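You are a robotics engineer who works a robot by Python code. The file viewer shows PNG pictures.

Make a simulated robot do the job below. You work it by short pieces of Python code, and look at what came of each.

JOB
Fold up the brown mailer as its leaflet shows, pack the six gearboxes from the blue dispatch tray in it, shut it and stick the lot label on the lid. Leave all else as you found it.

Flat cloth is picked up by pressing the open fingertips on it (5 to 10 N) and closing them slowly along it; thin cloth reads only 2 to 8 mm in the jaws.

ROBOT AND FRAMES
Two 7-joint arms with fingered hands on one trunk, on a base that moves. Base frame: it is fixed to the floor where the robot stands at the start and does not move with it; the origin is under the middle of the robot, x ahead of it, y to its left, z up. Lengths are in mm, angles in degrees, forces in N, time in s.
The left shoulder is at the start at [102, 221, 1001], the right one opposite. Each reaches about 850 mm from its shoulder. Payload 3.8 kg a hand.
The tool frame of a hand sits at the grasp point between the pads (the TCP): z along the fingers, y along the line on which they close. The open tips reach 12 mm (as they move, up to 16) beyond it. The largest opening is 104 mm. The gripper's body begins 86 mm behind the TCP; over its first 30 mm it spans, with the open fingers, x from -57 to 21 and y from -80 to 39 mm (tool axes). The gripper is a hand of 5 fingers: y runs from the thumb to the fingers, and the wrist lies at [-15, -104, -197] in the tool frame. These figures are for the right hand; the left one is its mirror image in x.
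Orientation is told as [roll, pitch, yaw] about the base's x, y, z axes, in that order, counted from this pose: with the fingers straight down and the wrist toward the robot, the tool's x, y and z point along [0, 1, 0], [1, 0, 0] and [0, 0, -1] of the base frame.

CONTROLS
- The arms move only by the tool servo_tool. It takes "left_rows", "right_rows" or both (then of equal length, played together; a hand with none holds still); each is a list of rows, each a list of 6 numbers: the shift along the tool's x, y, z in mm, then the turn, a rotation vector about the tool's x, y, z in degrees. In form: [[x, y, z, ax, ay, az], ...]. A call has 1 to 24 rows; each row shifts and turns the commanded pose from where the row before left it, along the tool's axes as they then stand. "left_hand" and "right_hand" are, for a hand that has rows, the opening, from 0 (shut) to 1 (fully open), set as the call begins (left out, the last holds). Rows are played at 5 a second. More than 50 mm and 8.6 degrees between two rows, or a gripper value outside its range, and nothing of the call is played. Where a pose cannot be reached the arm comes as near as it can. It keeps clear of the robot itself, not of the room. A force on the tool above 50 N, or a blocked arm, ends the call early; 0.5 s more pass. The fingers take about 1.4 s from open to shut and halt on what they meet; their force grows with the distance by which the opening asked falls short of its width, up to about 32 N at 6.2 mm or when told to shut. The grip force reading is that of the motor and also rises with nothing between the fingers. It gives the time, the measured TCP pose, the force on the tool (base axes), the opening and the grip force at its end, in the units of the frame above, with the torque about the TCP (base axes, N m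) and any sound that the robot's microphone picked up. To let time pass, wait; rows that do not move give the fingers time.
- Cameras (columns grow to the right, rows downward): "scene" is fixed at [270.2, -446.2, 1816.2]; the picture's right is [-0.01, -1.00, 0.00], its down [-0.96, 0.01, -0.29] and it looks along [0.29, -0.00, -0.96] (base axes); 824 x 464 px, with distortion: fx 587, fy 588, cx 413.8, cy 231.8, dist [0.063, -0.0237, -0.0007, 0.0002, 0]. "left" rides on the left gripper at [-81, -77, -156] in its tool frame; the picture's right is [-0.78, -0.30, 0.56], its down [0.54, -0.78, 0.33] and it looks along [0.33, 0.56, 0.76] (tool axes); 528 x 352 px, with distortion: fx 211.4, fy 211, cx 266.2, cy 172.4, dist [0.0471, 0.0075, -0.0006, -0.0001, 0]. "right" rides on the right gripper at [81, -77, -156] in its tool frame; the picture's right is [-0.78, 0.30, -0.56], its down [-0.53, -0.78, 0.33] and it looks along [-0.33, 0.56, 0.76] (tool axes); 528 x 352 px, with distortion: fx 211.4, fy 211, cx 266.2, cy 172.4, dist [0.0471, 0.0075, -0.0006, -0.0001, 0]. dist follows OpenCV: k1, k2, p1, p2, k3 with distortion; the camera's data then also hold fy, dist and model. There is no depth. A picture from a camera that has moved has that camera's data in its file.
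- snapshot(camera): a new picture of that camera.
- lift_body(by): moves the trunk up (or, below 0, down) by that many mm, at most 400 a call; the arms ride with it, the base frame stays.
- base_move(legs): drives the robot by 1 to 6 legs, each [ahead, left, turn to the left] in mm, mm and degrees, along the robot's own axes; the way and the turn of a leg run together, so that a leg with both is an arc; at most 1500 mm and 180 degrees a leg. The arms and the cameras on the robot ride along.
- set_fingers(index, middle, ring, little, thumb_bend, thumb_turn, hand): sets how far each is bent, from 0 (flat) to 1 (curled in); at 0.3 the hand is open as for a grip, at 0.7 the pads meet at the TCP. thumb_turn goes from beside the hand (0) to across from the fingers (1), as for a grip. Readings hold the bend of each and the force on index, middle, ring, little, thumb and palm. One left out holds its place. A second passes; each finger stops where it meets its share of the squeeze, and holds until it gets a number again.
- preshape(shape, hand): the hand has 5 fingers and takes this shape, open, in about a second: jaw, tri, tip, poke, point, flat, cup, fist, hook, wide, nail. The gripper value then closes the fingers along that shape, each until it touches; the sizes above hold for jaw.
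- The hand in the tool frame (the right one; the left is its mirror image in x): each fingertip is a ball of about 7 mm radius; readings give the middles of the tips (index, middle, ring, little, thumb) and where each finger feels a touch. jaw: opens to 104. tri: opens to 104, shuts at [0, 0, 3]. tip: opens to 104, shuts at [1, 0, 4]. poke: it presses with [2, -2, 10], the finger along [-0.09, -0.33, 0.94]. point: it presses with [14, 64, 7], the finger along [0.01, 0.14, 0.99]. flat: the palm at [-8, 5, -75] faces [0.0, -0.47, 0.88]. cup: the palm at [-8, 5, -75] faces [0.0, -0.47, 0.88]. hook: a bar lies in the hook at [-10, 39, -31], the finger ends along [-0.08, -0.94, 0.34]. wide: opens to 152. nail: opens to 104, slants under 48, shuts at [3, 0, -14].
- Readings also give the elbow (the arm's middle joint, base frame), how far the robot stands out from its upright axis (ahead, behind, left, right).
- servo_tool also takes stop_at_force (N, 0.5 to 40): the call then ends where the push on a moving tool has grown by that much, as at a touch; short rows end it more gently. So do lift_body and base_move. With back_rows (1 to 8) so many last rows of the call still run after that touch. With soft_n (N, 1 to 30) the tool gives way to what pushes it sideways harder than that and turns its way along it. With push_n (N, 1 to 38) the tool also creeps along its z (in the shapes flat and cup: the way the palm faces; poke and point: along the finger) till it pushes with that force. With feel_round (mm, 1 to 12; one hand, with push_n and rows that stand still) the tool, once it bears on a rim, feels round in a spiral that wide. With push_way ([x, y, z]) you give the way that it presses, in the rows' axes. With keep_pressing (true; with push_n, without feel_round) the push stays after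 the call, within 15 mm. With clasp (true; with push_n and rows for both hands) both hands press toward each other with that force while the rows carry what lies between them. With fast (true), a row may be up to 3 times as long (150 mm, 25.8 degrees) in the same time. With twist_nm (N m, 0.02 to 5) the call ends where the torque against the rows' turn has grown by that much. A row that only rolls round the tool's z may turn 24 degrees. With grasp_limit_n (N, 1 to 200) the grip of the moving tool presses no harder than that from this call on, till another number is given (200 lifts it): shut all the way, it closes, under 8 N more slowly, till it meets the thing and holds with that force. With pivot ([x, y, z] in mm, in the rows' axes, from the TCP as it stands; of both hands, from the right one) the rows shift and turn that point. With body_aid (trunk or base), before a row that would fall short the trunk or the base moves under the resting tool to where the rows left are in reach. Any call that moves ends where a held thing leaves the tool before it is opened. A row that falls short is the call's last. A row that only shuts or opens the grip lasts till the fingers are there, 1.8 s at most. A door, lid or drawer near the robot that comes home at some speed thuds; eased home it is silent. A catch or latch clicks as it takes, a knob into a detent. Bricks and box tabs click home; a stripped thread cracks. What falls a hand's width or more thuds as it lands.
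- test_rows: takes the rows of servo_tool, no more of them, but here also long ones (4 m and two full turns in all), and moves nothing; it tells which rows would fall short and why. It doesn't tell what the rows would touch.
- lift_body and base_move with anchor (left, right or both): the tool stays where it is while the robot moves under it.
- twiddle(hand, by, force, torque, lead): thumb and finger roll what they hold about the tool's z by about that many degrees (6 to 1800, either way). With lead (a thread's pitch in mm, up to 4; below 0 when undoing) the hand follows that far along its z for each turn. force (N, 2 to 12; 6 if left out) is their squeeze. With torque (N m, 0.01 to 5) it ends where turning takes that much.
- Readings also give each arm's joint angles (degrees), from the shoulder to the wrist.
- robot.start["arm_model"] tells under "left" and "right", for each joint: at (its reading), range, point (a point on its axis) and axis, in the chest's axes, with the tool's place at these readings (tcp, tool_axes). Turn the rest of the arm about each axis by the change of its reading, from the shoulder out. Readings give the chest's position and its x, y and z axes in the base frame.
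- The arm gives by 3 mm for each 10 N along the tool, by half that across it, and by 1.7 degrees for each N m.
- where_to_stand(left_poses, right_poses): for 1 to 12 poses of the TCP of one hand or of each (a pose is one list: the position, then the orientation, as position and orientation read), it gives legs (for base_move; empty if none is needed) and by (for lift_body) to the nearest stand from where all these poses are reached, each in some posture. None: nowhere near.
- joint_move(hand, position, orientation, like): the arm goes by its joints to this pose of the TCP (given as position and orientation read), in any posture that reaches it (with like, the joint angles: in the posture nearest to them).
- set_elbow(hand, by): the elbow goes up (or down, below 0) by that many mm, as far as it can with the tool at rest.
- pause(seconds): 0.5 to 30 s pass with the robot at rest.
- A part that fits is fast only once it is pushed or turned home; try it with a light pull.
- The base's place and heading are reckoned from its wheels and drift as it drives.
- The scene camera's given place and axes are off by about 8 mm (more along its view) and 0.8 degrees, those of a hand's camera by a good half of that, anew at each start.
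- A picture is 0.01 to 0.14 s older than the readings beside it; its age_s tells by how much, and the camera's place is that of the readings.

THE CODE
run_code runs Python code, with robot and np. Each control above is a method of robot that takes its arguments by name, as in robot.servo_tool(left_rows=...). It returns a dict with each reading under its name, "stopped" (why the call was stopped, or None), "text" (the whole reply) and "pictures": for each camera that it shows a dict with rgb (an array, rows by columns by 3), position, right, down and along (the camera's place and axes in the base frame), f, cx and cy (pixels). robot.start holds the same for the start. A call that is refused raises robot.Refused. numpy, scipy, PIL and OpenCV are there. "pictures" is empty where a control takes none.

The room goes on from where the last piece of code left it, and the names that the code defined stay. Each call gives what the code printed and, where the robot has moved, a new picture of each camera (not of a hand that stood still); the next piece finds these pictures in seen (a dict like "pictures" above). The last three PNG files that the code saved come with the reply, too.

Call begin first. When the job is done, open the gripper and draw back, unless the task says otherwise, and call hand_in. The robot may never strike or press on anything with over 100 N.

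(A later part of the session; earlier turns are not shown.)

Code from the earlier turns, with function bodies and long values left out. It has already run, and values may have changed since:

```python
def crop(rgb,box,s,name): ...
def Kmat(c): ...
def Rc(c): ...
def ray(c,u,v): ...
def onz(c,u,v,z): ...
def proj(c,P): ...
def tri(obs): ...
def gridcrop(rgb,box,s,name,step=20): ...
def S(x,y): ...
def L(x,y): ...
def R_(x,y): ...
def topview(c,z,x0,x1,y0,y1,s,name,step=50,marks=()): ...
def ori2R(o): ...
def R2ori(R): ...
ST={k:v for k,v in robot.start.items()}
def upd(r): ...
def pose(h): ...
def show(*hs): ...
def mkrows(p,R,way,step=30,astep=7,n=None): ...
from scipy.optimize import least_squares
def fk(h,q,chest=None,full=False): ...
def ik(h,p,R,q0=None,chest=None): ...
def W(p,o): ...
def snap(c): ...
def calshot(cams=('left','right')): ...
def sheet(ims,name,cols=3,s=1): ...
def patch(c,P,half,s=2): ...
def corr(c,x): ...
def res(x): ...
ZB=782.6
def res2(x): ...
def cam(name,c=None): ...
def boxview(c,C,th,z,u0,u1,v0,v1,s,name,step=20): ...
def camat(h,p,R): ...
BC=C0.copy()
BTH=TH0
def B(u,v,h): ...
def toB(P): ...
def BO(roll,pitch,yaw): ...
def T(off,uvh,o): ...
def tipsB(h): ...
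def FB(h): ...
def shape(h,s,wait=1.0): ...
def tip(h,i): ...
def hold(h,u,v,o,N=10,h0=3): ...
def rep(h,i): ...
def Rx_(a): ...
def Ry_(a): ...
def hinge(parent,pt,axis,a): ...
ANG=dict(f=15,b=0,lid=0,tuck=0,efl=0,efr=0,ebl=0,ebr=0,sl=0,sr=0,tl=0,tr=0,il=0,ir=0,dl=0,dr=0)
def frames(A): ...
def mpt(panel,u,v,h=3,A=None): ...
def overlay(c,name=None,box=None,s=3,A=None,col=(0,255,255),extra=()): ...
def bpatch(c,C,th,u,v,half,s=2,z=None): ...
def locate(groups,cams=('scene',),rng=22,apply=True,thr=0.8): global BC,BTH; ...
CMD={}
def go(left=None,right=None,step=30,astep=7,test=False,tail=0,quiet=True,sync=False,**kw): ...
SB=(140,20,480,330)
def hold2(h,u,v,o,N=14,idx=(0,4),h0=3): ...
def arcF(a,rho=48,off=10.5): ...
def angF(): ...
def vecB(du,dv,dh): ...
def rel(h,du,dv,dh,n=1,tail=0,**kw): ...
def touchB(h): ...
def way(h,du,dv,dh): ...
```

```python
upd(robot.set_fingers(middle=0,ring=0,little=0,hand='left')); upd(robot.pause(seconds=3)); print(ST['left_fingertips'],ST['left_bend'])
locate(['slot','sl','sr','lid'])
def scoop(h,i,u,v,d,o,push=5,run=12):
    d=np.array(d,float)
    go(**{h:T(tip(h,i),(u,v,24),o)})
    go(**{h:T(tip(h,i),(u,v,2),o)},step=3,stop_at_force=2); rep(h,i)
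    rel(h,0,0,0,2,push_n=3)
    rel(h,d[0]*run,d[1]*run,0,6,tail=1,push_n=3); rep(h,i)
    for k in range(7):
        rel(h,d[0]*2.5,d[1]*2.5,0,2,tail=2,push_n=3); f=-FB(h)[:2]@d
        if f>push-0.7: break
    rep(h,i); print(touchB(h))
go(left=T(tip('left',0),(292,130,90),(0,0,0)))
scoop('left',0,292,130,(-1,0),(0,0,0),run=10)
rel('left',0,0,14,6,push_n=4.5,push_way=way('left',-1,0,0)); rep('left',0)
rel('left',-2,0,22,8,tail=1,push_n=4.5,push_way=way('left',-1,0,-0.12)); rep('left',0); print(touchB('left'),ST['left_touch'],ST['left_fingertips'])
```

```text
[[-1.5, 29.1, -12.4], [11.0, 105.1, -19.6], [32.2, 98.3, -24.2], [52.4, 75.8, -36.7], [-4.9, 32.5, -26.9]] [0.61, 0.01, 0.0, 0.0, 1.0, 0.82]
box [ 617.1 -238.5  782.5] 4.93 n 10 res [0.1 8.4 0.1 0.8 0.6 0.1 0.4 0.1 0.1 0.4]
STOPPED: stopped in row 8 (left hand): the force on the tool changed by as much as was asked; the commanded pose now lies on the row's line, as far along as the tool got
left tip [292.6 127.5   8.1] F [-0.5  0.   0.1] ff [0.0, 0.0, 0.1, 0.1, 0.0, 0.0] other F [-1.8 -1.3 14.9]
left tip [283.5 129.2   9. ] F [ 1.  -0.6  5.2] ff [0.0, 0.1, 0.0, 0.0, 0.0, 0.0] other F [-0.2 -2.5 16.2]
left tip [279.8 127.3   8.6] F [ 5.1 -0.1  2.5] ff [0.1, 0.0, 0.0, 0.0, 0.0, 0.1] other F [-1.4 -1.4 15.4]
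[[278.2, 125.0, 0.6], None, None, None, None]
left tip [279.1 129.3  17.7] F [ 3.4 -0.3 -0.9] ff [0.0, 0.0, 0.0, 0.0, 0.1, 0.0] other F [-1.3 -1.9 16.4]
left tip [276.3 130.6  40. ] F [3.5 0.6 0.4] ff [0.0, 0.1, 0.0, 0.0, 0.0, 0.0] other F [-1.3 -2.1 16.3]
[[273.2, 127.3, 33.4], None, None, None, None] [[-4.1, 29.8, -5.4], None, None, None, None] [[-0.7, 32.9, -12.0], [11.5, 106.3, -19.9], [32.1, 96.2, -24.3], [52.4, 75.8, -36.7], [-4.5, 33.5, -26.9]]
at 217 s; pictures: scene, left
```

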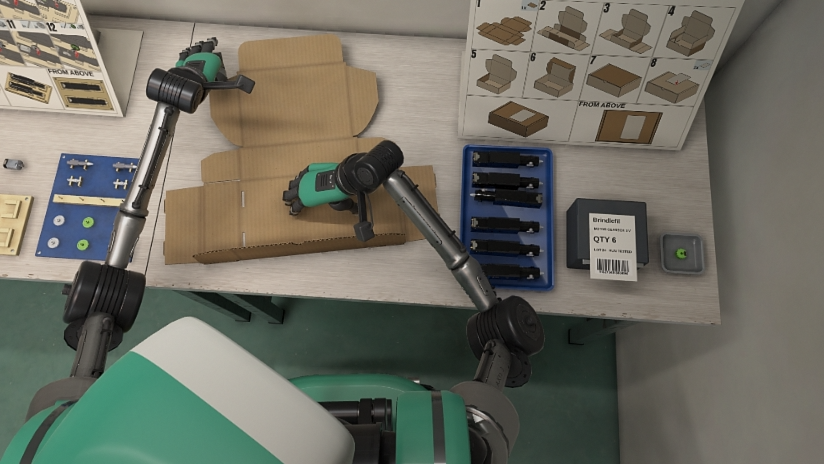

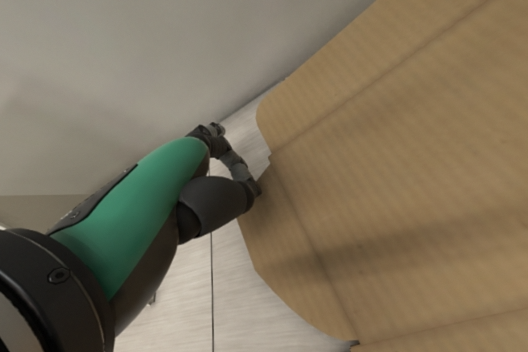

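```python
def sf(h,wait=0.5,**k):
    upd(robot.set_fingers(hand=h,**k))
    if wait: upd(robot.pause(seconds=wait))
for b in (0.35,0.45,0.5,0.55,0.6):
    sf('left',middle=b); print(b,ST['left_fingertips'][:2],ST['left_bend'],ST['left_finger forces'],FB('left'),ST.get('left_touch'))
    if ST['left_finger forces'][1]>1.5: break
```

```text
0.35 [[-1.4, 31.1, -12.0], [13.1, 54.1, 4.3]] [0.59, 0.34, 0.0, 0.0, 1.0, 0.83] [0.0, 0.0, 0.0, 0.1, 0.0, 0.1] [3.3 1.4 0. ] [[-4.1, 29.8, -5.4], None, None, None, None]
0.45 [[-1.4, 32.1, -11.1], [11.5, 40.8, 3.4]] [0.58, 0.44, 0.0, 0.0, 1.0, 0.83] [9.1, 0.0, 0.1, 0.0, 0.1, 0.1] [ 4.1  0.2 -0.1] [[-1.9, 34.8, -13.7], None, None, None, None]
0.5 [[-1.4, 32.1, -11.1], [12.3, 35.3, 4.4]] [0.58, 0.48, 0.0, 0.0, 1.0, 0.83] [0.1, 0.0, 0.0, 0.1, 0.1, 0.1] [3.7 0.3 0.1] [[-3.2, 35.4, -14.2], None, None, None, None]
0.55 [[-1.4, 32.1, -11.1], [12.1, 27.6, 4.2]] [0.58, 0.54, 0.0, 0.0, 1.0, 0.83] [0.0, 0.1, 0.1, 0.0, 0.1, 0.0] [3.3 0.7 0.1] [[-3.2, 35.4, -14.2], None, None, None, None]
0.6 [[-0.9, 31.5, -11.9], [12.1, 22.3, 4.2]] [0.59, 0.58, 0.0, 0.0, 1.0, 0.83] [0.0, 0.1, 0.1, 0.0, 0.0, 0.0] [ 2.8  0.2 -0.1] [None, [9.0, 23.4, -8.2], None, None, None]
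at 229 s; pictures: scene
```

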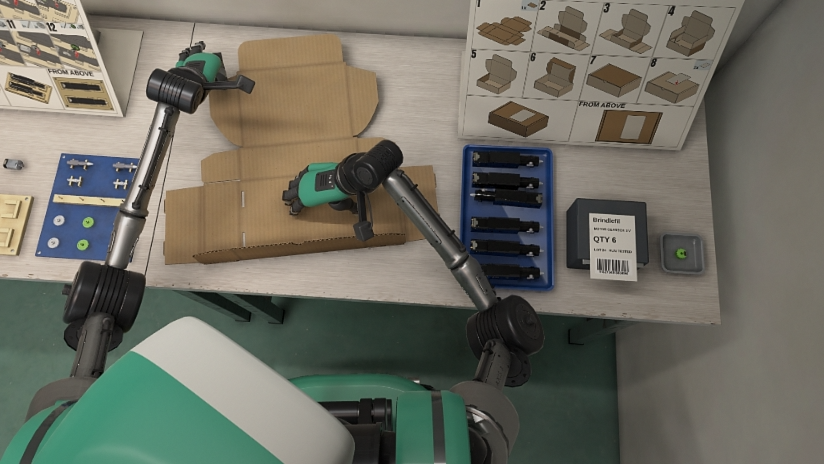

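```python
def fr(h='left'): print(ST[h+'_fingertips'],ST[h+'_bend'],ST[h+'_finger forces'],FB(h),ST.get(h+'_touch'))
sf('left',middle=0.63,ring=0.55); fr()
sf('left',ring=0.64); fr()
sf('left',index=0.35,wait=1); fr()
crop(snap('left')['rgb'],(150,40,400,300),4,'l.png')
```

```text
[[-0.8, 30.7, -13.1], [11.4, 13.6, 4.5], [27.7, 26.7, -0.3], [52.4, 75.8, -36.7], [-4.6, 34.1, -27.8]] [0.59, 0.64, 0.55, 0.0, 1.0, 0.83] [0.0, 6.2, 0.0, 0.1, 0.0, 0.0] [4.5 1.  0.2] [None, [6.7, 30.7, -11.9], None, None, None]
[[-1.0, 32.5, -13.0], [11.0, 17.3, 4.2], [28.1, 17.2, 1.1], [52.4, 75.8, -36.7], [-4.6, 34.1, -27.8]] [0.59, 0.61, 0.62, 0.0, 1.0, 0.83] [0.0, 1.9, 0.5, 0.0, 0.1, 0.1] [ 3.3  2.1 -0.6] [None, [8.8, 23.6, -7.8], [26.9, 16.7, -7.0], None, None]
[[-5.0, 53.0, 3.3], [12.5, 15.6, 2.2], [28.0, 15.2, 0.0], [52.4, 75.8, -36.7], [-6.6, 33.6, -28.9]] [0.35, 0.65, 0.64, 0.0, 1.0, 0.79] [0.0, 1.2, 0.0, 0.0, 0.0, 0.0] [ 1.5 -0.1 -0.3] [None, [11.0, 22.9, -9.5], None, None, None]
at 239 s; pictures: scene, left, l.png
```

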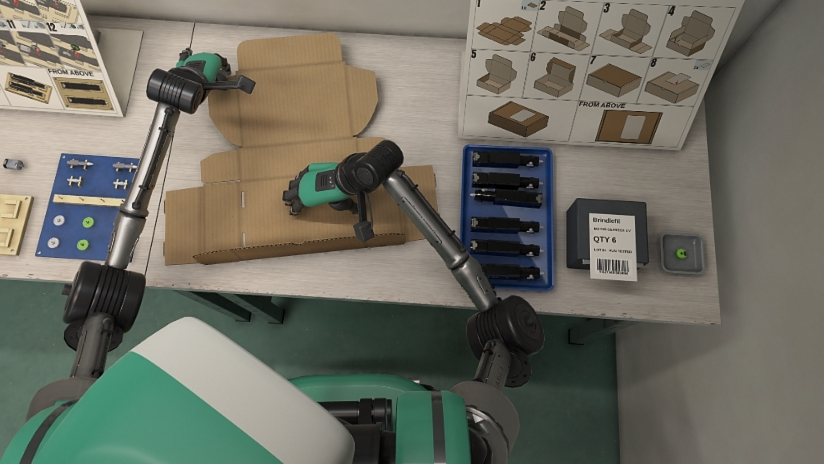

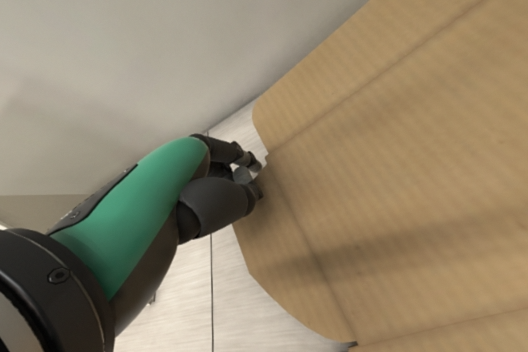

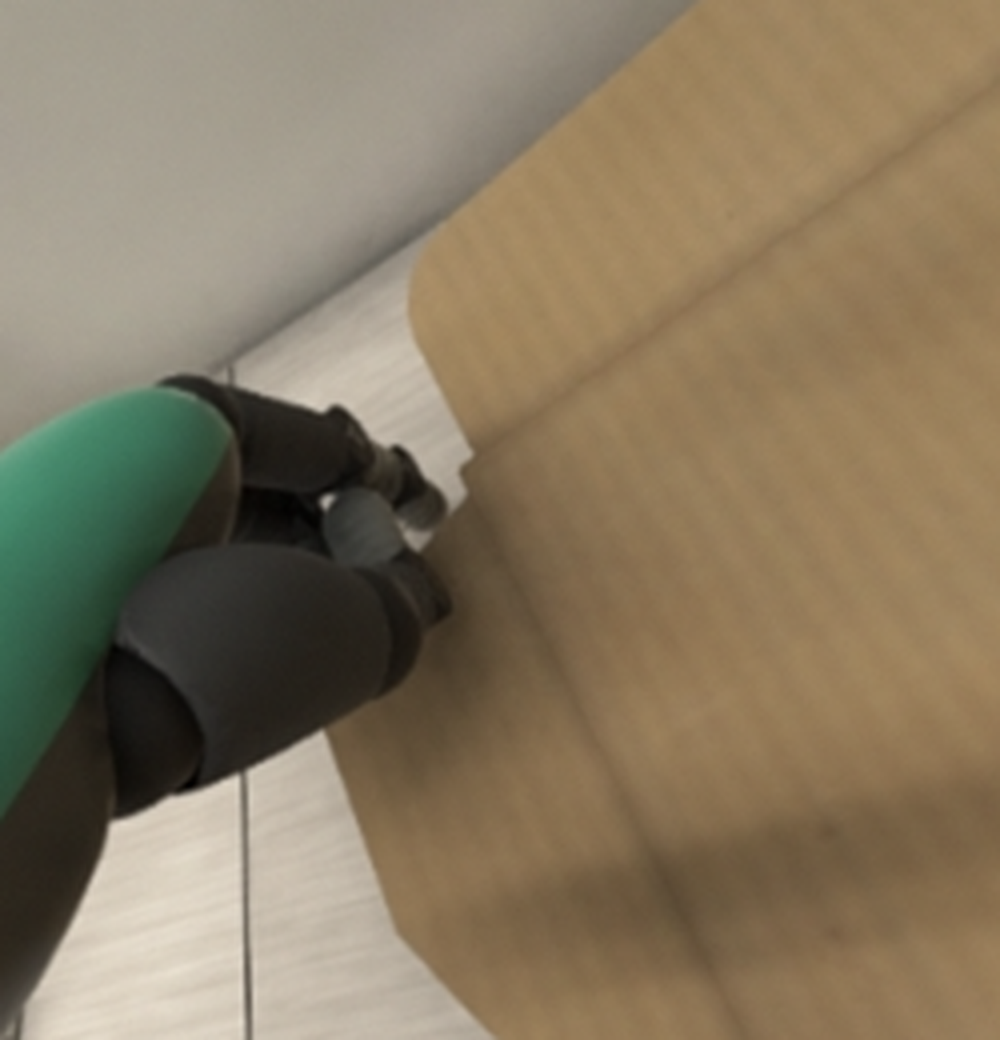

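```python
sf('left',index=0.55,wait=1); fr()
def polar(P): return round(float(np.hypot(P[0]-75.5,P[2]-1.5)),1),round(float(np.degrees(np.arctan2(P[2]-1.5,P[0]-75.5))),1)
E=np.array([11,23,-9.5])
def edge(): p,R=pose('left'); return toB(p+R@E)
print(polar(edge()))
for i in range(7):
    r_,a=polar(edge()); a=np.radians(a)+0.045
    rel('left',-18*np.sin(a),0,18*np.cos(a),5,tail=0,push_n=2.5,push_way=way('left',-np.cos(a),0,-np.sin(a)))
    print(polar(edge()),edge(),FB('left'),ST['left_finger forces'],ST.get('left_touch'))
    if np.linalg.norm(FB('left'))<0.9: break
overlay(cam('left'),'l.png',(150,0,528,352),3,A=dict(b=35,lid=15));
```

```text
[[-6.8, 35.0, 3.9], [12.5, 15.6, 2.2], [28.0, 15.2, 0.0], [52.4, 75.8, -36.7], [-7.7, 30.1, -25.3]] [0.48, 0.66, 0.64, 0.0, 1.0, 0.79] [0.0, 1.2, 0.0, 0.0, 0.1, 0.0] [ 1.   0.4 -0.1] [None, [9.6, 24.6, -10.3], None, None, None]
(193.4, 11.3)
(192.8, 16.3) [260.5 141.5  55.7] [ 1.   0.5 -0.3] [0.1, 1.3, 0.6, 0.0, 0.0, 0.0] [None, [9.6, 25.1, -10.5], [25.8, 18.3, -10.2], None, None]
(191.4, 21.7) [253.4 141.   72.2] [ 1.1 -0.8 -1. ] [0.1, 1.4, 0.2, 0.1, 0.0, 0.0] [None, [9.3, 24.7, -10.0], [26.8, 18.4, -10.1], None, None]
(192.1, 26.6) [247.2 141.9  87.7] [ 2.3  0.2 -0.8] [0.5, 1.5, 0.0, 0.0, 0.0, 0.1] [[-10.1, 33.0, -9.9], [11.1, 14.9, -4.9], None, None, None]
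(192.0, 32.1) [238.1 142.1 103.6] [1.8 1.6 0.6] [0.2, 1.4, 0.1, 0.1, 0.0, 0.0] [None, [10.9, 11.6, -1.7], None, None, None]
(191.7, 38.4) [225.7 140.9 120.6] [2.6 1.  0.6] [0.1, 2.5, 0.1, 0.1, 0.1, 0.0] [None, [10.4, 11.5, -0.6], None, None, None]
(193.1, 43.1) [216.4 141.5 133.6] [ 3.8 -0.9  1.5] [0.4, 3.8, 0.1, 0.0, 18.4, 0.1] [[-10.6, 33.9, -10.6], [10.1, 13.5, -0.1], None, None, [-8.9, 33.1, -13.4]]
STOPPED: stopped in row 5 (left hand): the held thing left the tool; the commanded pose is now the measured one
(193.7, 47.2) [207.2 142.6 143.6] [ 1.5  1.5 -0.8] [0.1, 2.3, 0.1, 0.1, 0.2, 0.0] [None, [10.4, 10.6, -1.8], None, None, None]
at 257 s; pictures: scene, left, l.png
```

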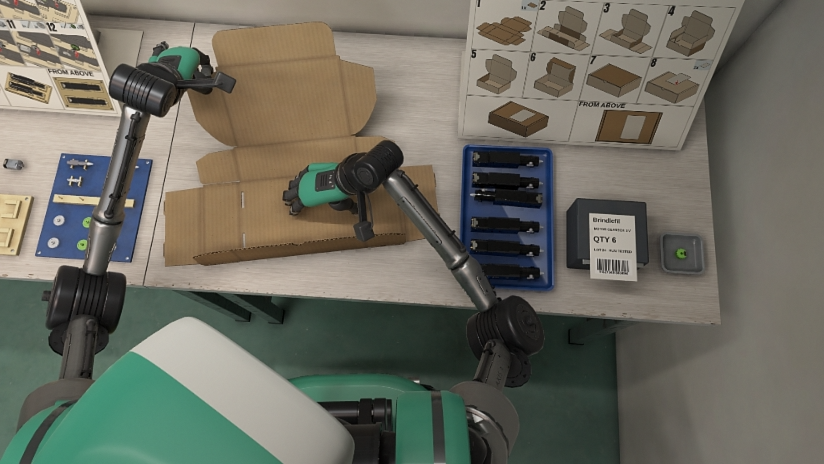

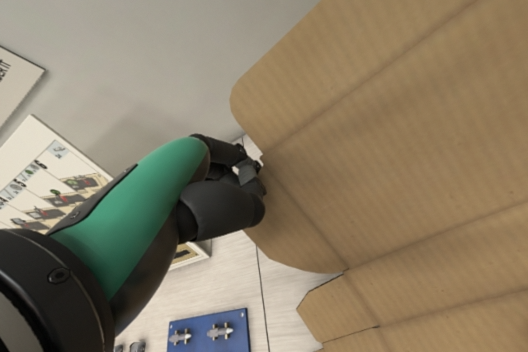

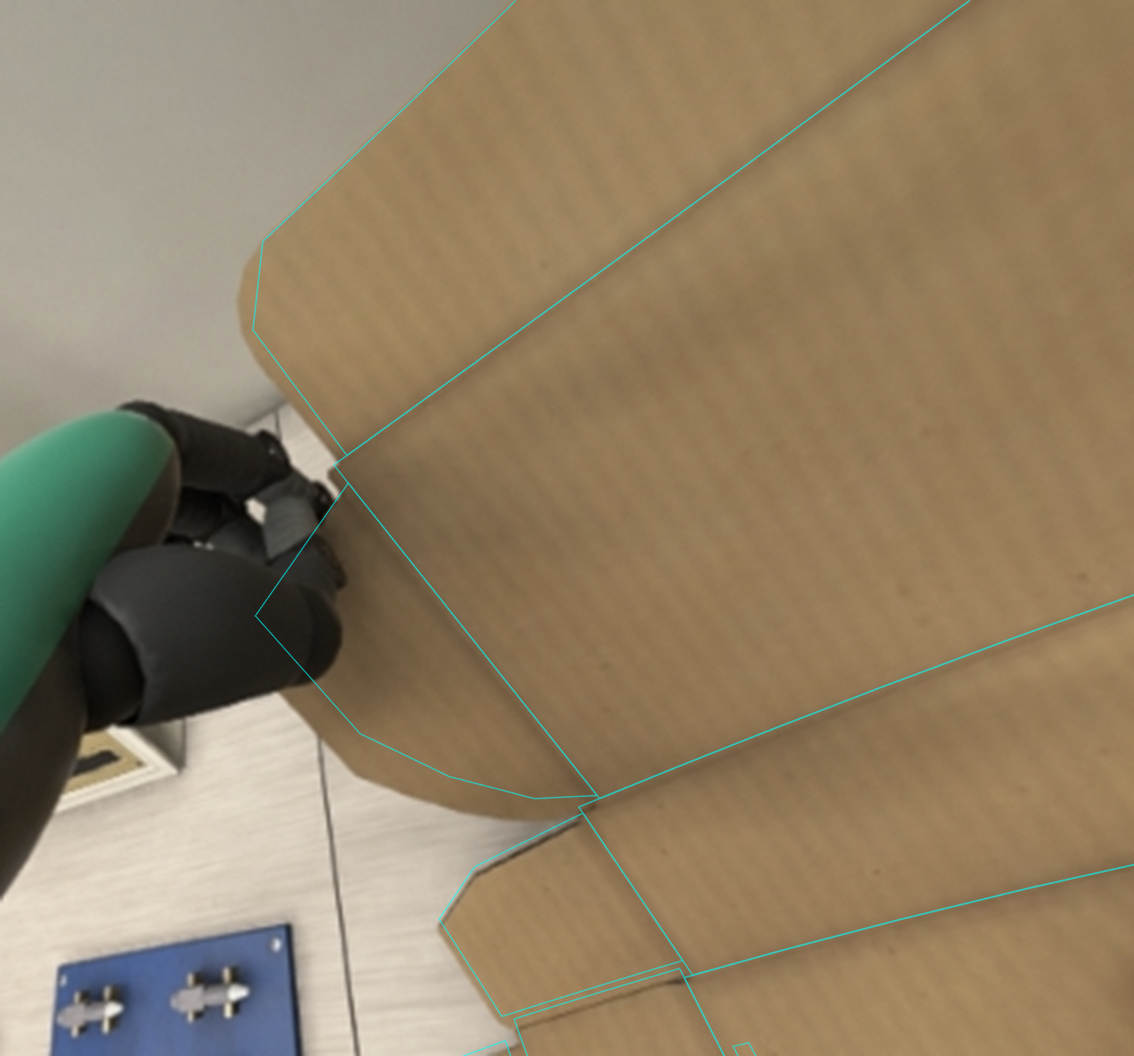

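```python
sf('left',thumb_bend=0.15,thumb_turn=1,wait=1.5); fr()
sf('left',index=0.65,wait=0.5); fr()
t=tipsB('left'); print(t,polar(t[1]))
def arcB(a,r,v): return (75.5+r*np.cos(np.radians(a)),v,1.5+r*np.sin(np.radians(a)))
a0=polar(t[1])[1]
CMD.pop('left',None)
for a in (50,60,70,80):
    go(left=T(tip('left',1),arcB(a,176,141),(0,0,0)),step=6,stop_at_force=8); print(a,end=' '); rep('left',1); print(touchB('left'))
overlay(cam('left'),'l.png',None,2,A=dict(b=70,lid=15,dl=12));
```

```text
[[-6.0, 16.4, 1.2], [10.5, 11.5, -0.1], [28.2, 14.4, 0.2], [52.4, 75.8, -36.7], [-13.7, -83.9, -13.6]] [0.65, 0.69, 0.64, 0.0, 0.0, 0.91] [0.0, 0.1, 0.0, 0.0, 1.5, 0.0] [2.  0.2 1.2] [None, None, None, None, [-16.3, -93.7, -16.0]]
[[-6.0, 12.8, 4.2], [10.5, 11.5, -0.1], [28.2, 14.4, 0.2], [52.4, 75.8, -36.7], [-14.7, -85.7, -15.1]] [0.65, 0.69, 0.64, 0.0, 0.0, 0.87] [0.0, 0.0, 0.0, 0.0, 1.4, 0.1] [1.5 0.7 0.6] [None, None, None, None, [-20.3, -94.7, -17.4]]
[[196.6 125.  130.1]
 [195.4 141.6 134.4]
 [198.4 159.2 134.1]
 [259.9 183.3 170.9]
 [ 98.1 116.8 149.4]] (179.0, 47.9)
50 left tip [188.7 140.8 136. ] F [1.1 0.7 0.5] ff [0.0, 0.1, 0.1, 0.1, 1.2, 0.0] other F [-1.6 -2.2 17.2]
[None, None, None, None, [82.0, 110.6, 153.1]]
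60 left tip [162.3 139.  152.2] F [ 1.2  0.7 -0.7] ff [0.0, 0.0, 0.1, 0.1, 1.6, 0.1] other F [-1.3 -2.  16.5]
[None, None, None, None, [58.2, 105.7, 166.4]]
70 left tip [134.6 141.4 166.8] F [ 0.7 -0.3 -0.5] ff [0.5, 0.0, 0.0, 0.1, 0.0, 0.0] other F [-1.1 -0.8 15.3]
[[130.3, 124.7, 162.6], None, None, None, None]
80 left tip [106.3 140.8 175. ] F [ 0.1 -0.  -0.1] ff [0.4, 0.0, 0.1, 0.0, 0.0, 0.1] other F [-0.1 -1.  15.3]
[[110.8, 121.1, 168.0], None, None, None, None]
at 272 s; pictures: scene, left, l.png
```

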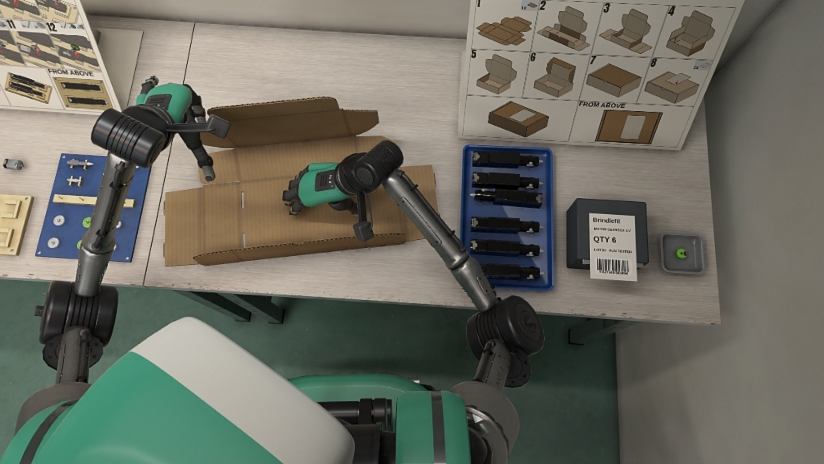

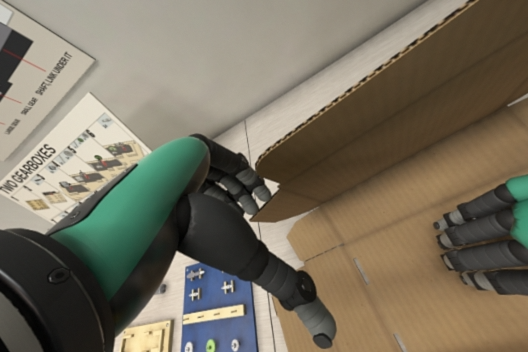

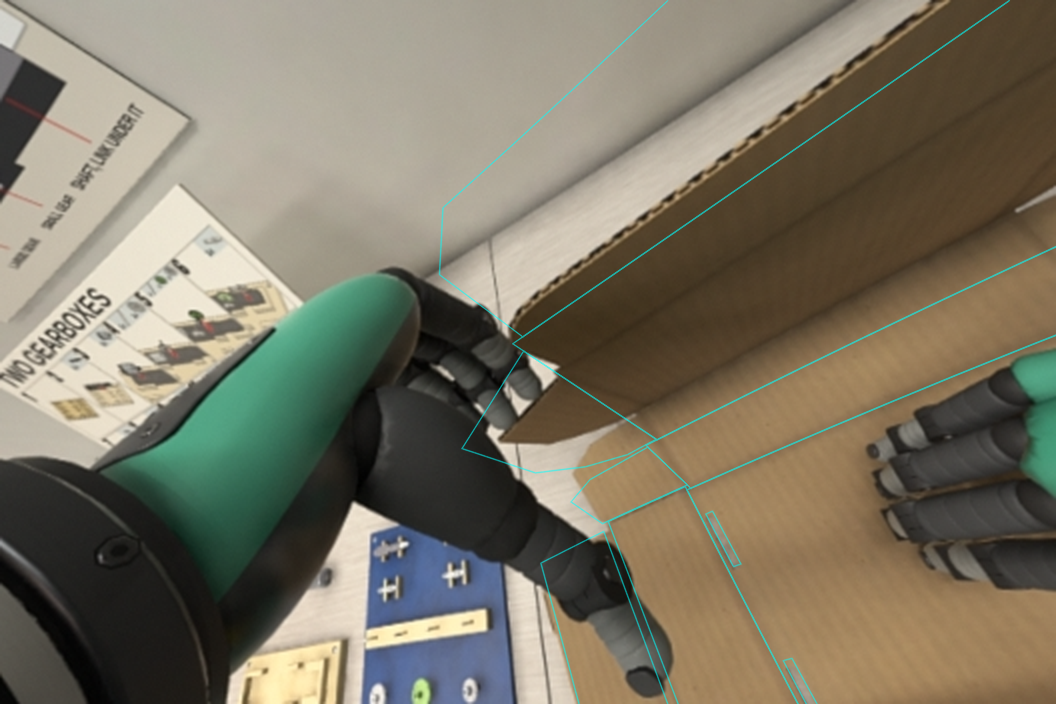

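```python
def fitA(obs,keys,pose_too=False,apply=True):
    global BC,BTH
    bc,bt=BC.copy(),BTH
    def f(x):
        global BC,BTH
        if pose_too: BC=bc+[x[-3],x[-2],0]; BTH=bt+x[-1]
        F=frames({**ANG,**dict(zip(keys,x))})
        return np.ravel([proj(c,B(*(F[k]@np.array([u,v,1.5,1]))[:3]))[0]-np.array(px) for c,k,u,v,px in obs])
    s=least_squares(f,[ANG[k] for k in keys]+([0,0,0] if pose_too else []),loss='soft_l1'); f(s.x)
    print(dict(zip(keys,s.x.round(1))),s.x[len(keys):],'res',np.hypot(*s.fun.reshape(-1,2).T))
    if apply: ANG.update(zip(keys,s.x))
    else: BC,BTH=bc,bt
def PX(x,y,s,box=(0,0)): return (box[0]+(x+.5)/s-.5,box[1]+(y+.5)/s-.5)
l=cam('left'); s_=cam('scene')
ANG.update(b=45,lid=50,dl=30)
fitA([(l,'dl',265,160,PX(502,440,2)),(l,'tuck',291,100,PX(560,368,2)),(l,'b',141.5,107,PX(636,413,2)),(l,'b',141.5,-107,PX(1018,210,2)),(l,'ebl',123,185,PX(575,453,2)),(l,'tuck',350,82,PX(535,291,2))],['b','lid','dl','tuck'])
overlay(l,'l.png',None,2); overlay(s_,'s.png',SB); overlay(cam('right'),'r.png',None,2);
```

```text
{'b': np.float64(33.1), 'lid': np.float64(66.3), 'dl': np.float64(4.5), 'tuck': np.float64(-4.4)} [] res [ 3.6  1.2  6.1  4.7 10.   8.7]
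at 276 s; pictures: l.png, s.png, r.png
```

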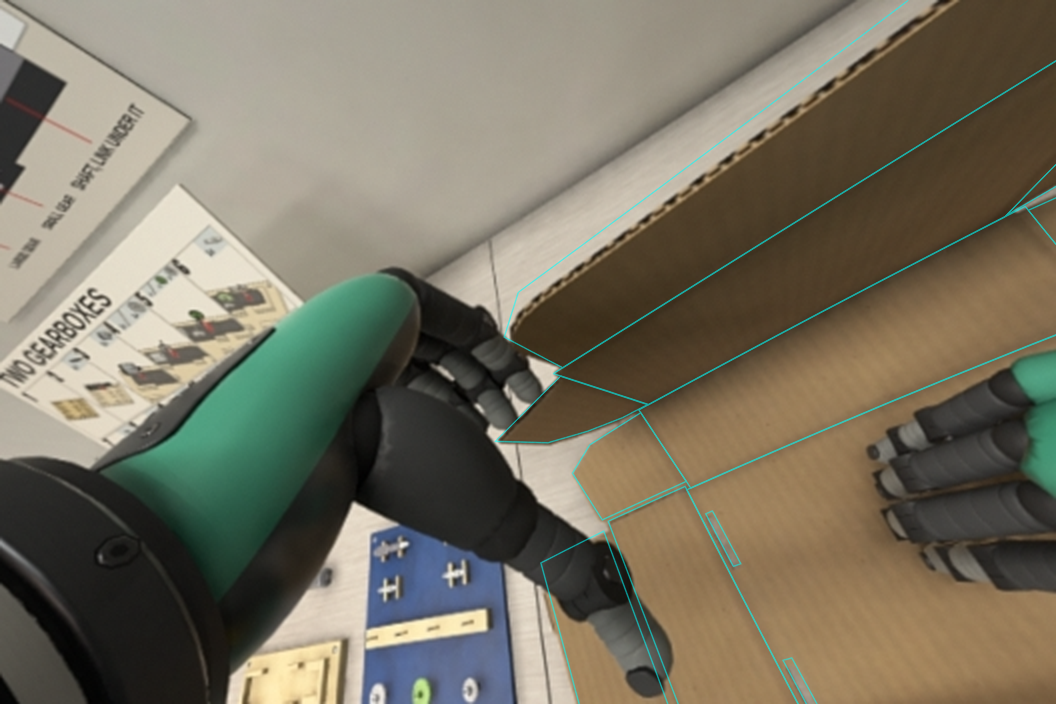

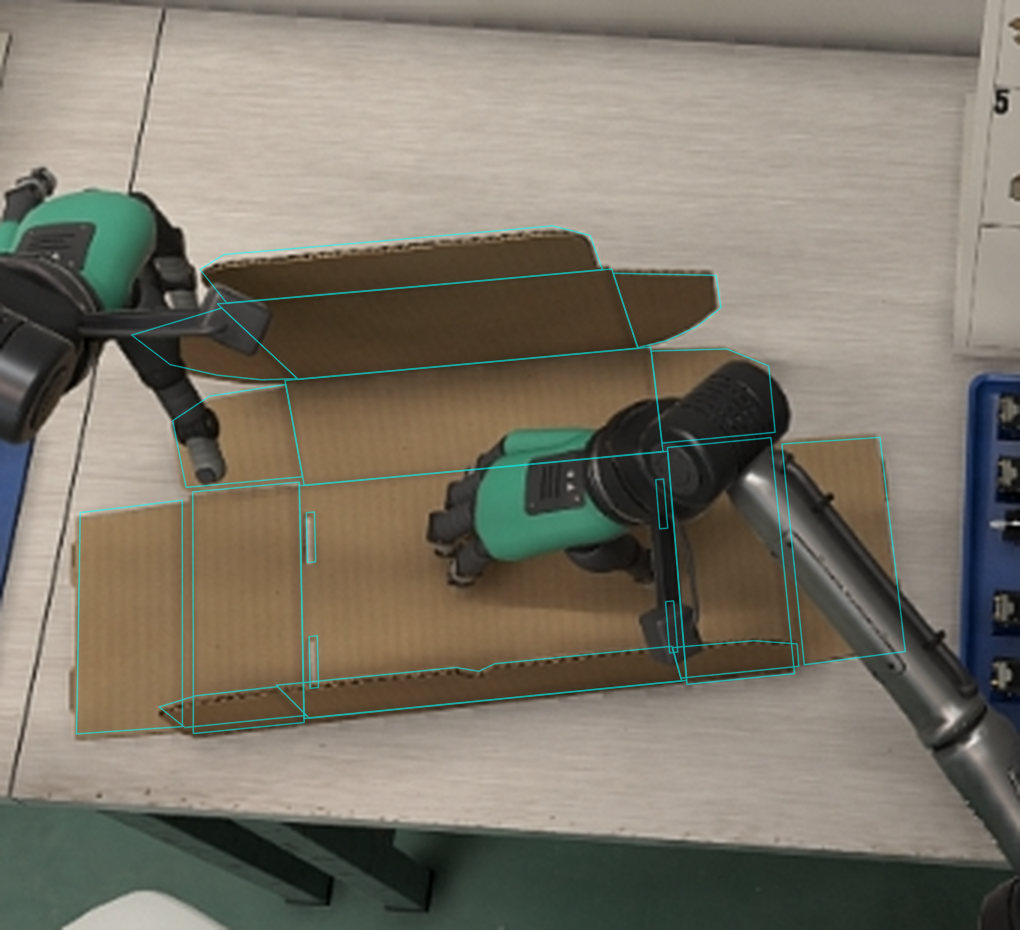

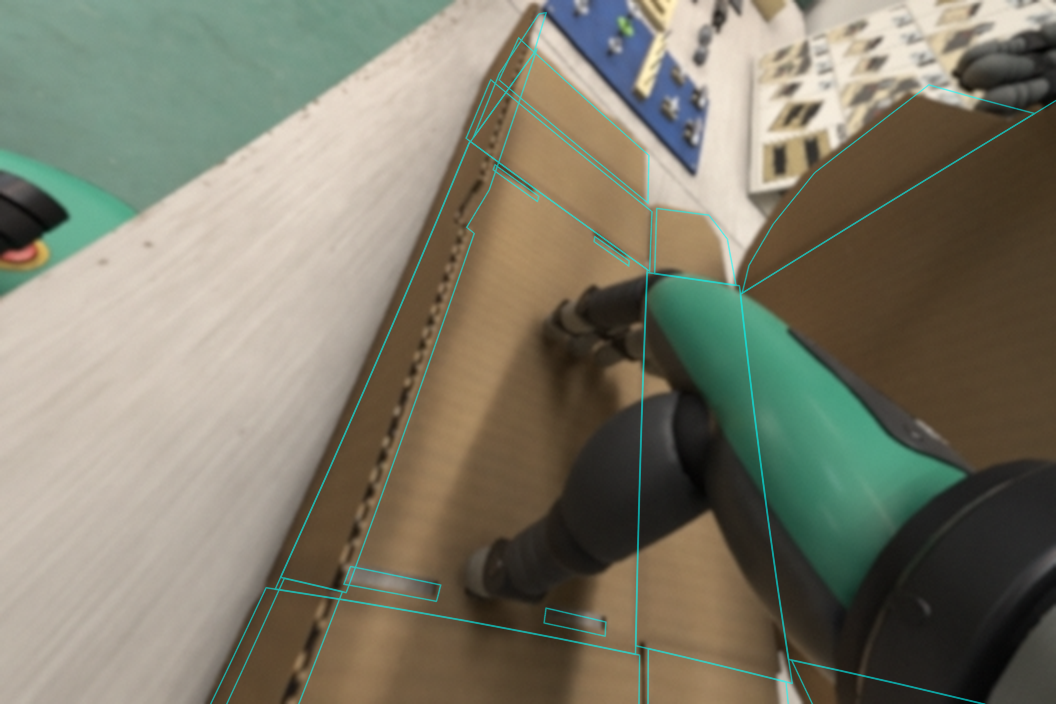

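```python
rel('left',8,0,0,2); rel('left',10,70,30,6)
go(left=W([700,40,1010],[0,0,-50]))
shape('left','point',1.5)
rel('right',0,0,15,3); CMD.pop('right',None)
locate(['slot','sl','sr'])
hold2('right',-24,-20,(0,-1.5,86),N=12)
r=rel('right',-50,0,0,12,tail=1,push_n=10); print(FB('right'))
BC=B(-50,0,3); locate(['slot','sl','sr'])
print(tipsB('right'))
overlay(cam('scene'),'s.png',SB); overlay(cam('left'),'l.png',None,2);
```

```text
left point [[-13.8, 62.8, -0.3], [9.5, -7.3, -57.1], [25.2, -9.8, -62.5], [37.3, -10.6, -65.8], [-16.7, 30.5, -27.2]]
box [ 615.4 -238.4  782.5] 5.65 n 2 res [0.2 0.2]
STOPPED: stopped in row 6 (right hand): the force on the tool changed by as much as was asked; the commanded pose now lies on the row's line, as far along as the tool got
hold right [[-24.6  39.3  11.8]
 [-27.6 -82.4  11.6]] [ 0.6 -2.6 10.5] [0.1, 8.9, 0.0, 0.0, 1.0, 0.0]
[ 4.3 -0.1 11.8]
locate: too few []
[[-21.9  38.9  12.6]
 [ -6.1  36.6  11.4]
 [ 11.7  37.4  16.2]
 [ 27.4  32.2  35.4]
 [-24.8 -85.    9.6]]
at 295 s; pictures: scene, right, left, s.png, l.png
```

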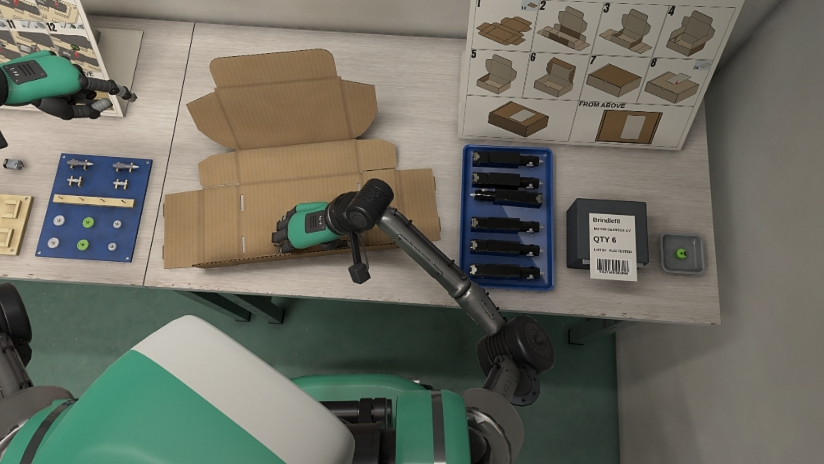

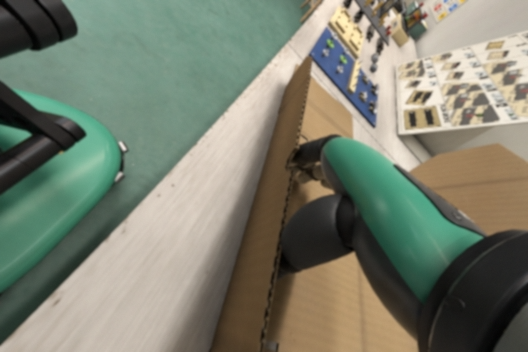

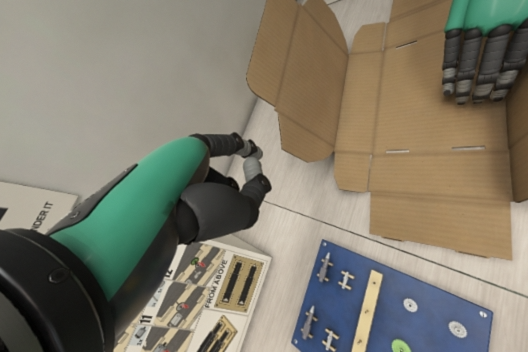

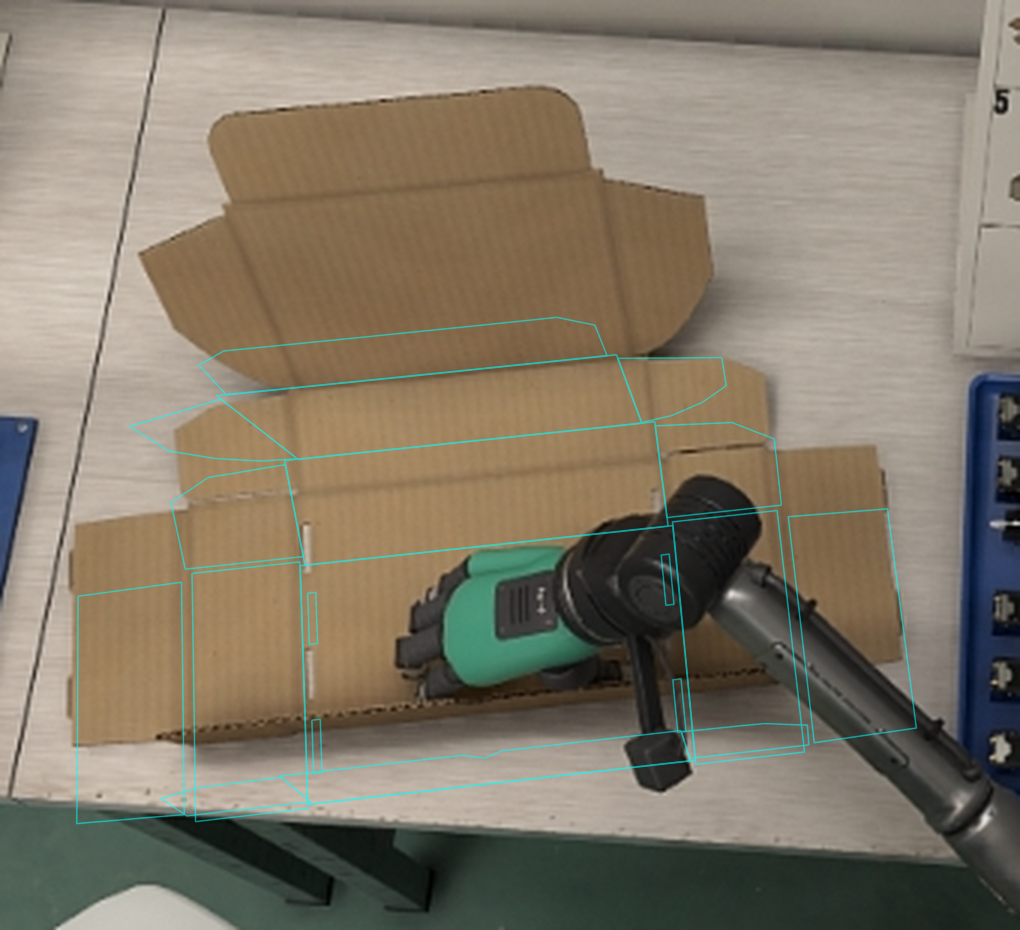

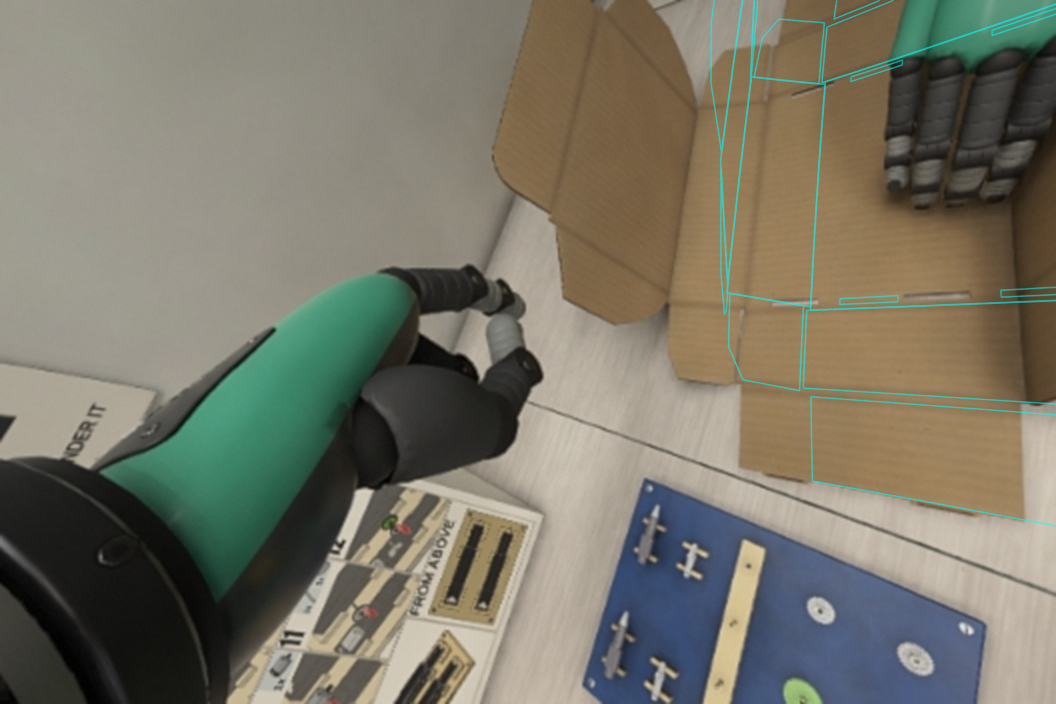

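```python
BC=B(46,0,3)
rel('right',12,0,8,4); rel('right',25,0,10,3); rel('right',0,0,90,4); CMD.clear()
go(right=W([560,-480,930],[0,0,40]))
locate(['slot','sl','sr'],cams=('scene','left'))
l=cam('left'); s_=cam('scene'); r_=cam('right')
ANG.update(b=8,lid=45,dl=0,tuck=0,f=85)
overlay(s_,'s.png',SB); overlay(l,'l.png',None,2); overlay(r_,'r.png',None,2);
```

```text
box [ 610.1 -237.6  782.5] 5.13 n 6 res [0.6 0.1 0.3 5.2 0.4 6.8]
at 301 s; pictures: scene, right, s.png, l.png, r.png
```

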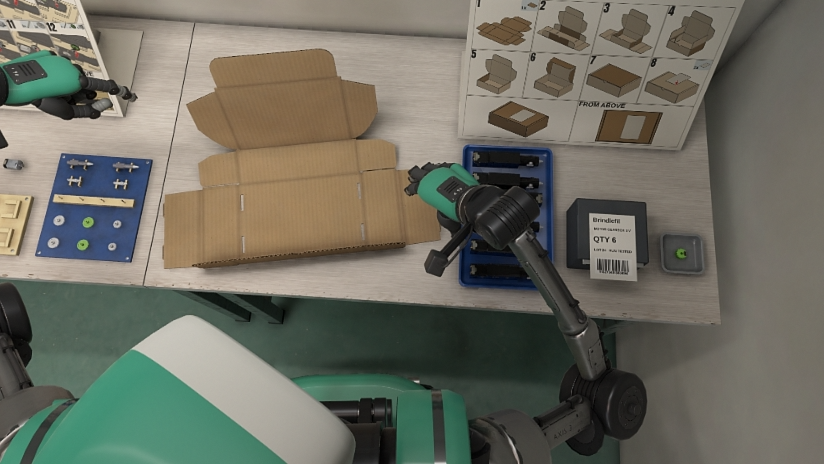

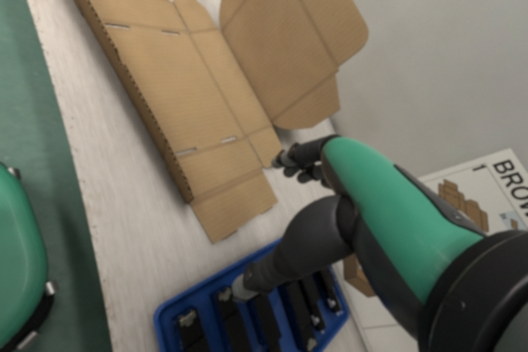

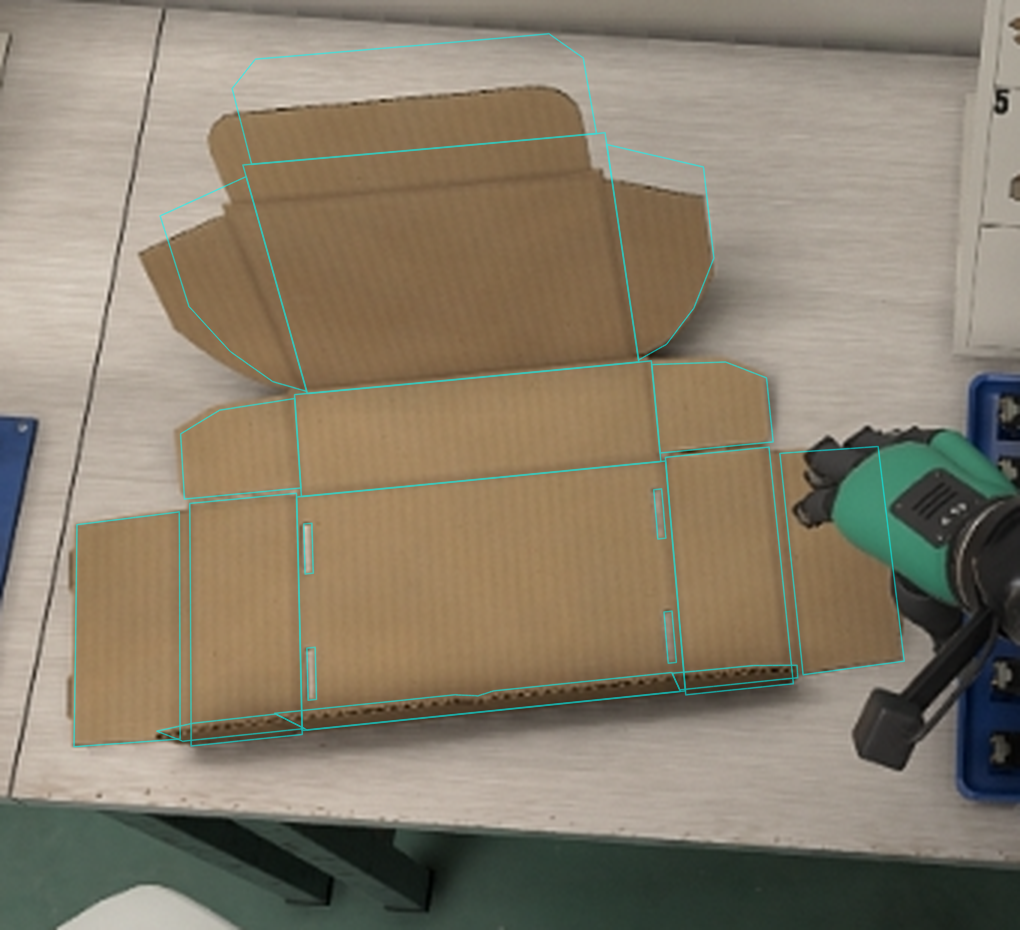

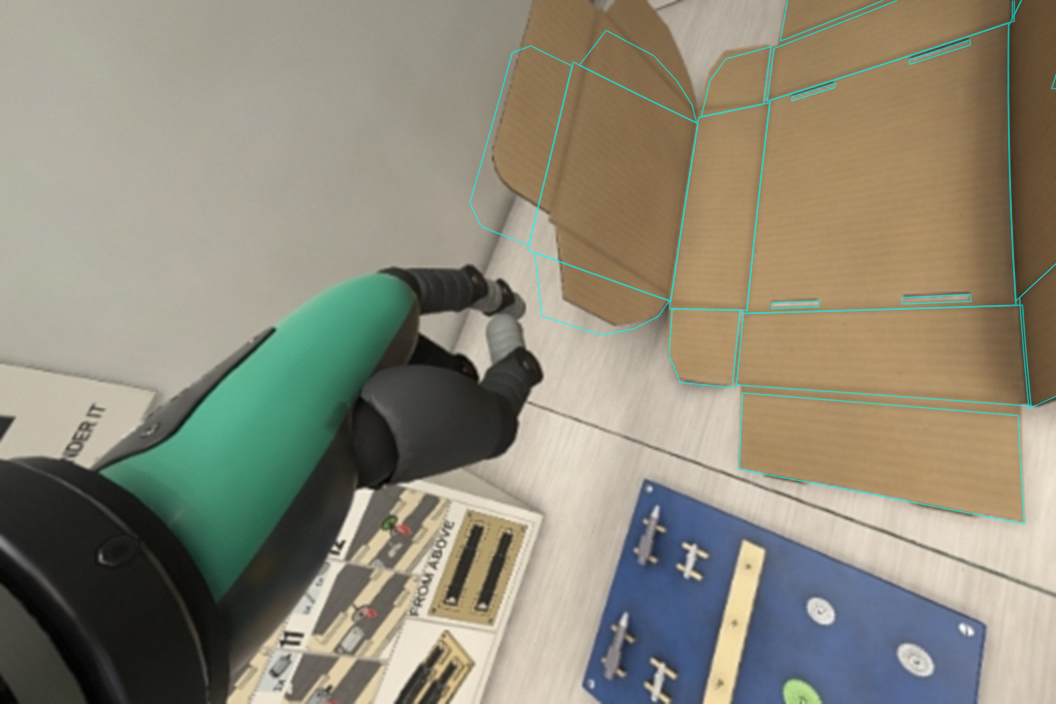

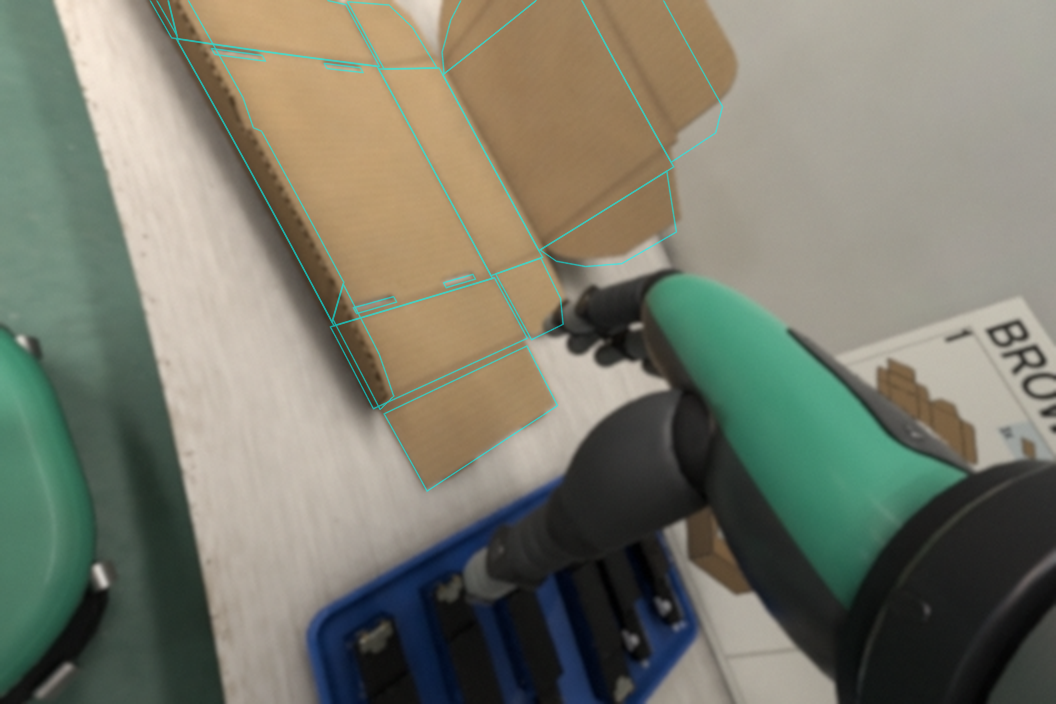

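```python
ANG.update(b=12,lid=55,f=83)
r=upd(robot.lift_body(by=90)); CMD.clear()
w1=T([0,0,0],(-80,0,110),(0,-5,0)); w2=T([0,0,0],(-80,0,36),(0,-5,0))
bc,bt=BC.copy(),BTH
BC=np.array([507,-228,ZB]); BTH=-4.0; w3=T([0,0,0],(-80,0,37),(0,-5,0)); BC,BTH=bc,bt
go(right=[w1,w2,w3],test=True); print(ik('right',*w3))
```

```text
every row is in reach
(array([  16.1,   15.6,  -69.4,  125.2,  -25.8, -100.8,   67. ]), np.float64(0.004290799390523736), np.float64(0.002287489451142686))
at 303 s; pictures: scene, right, left
```

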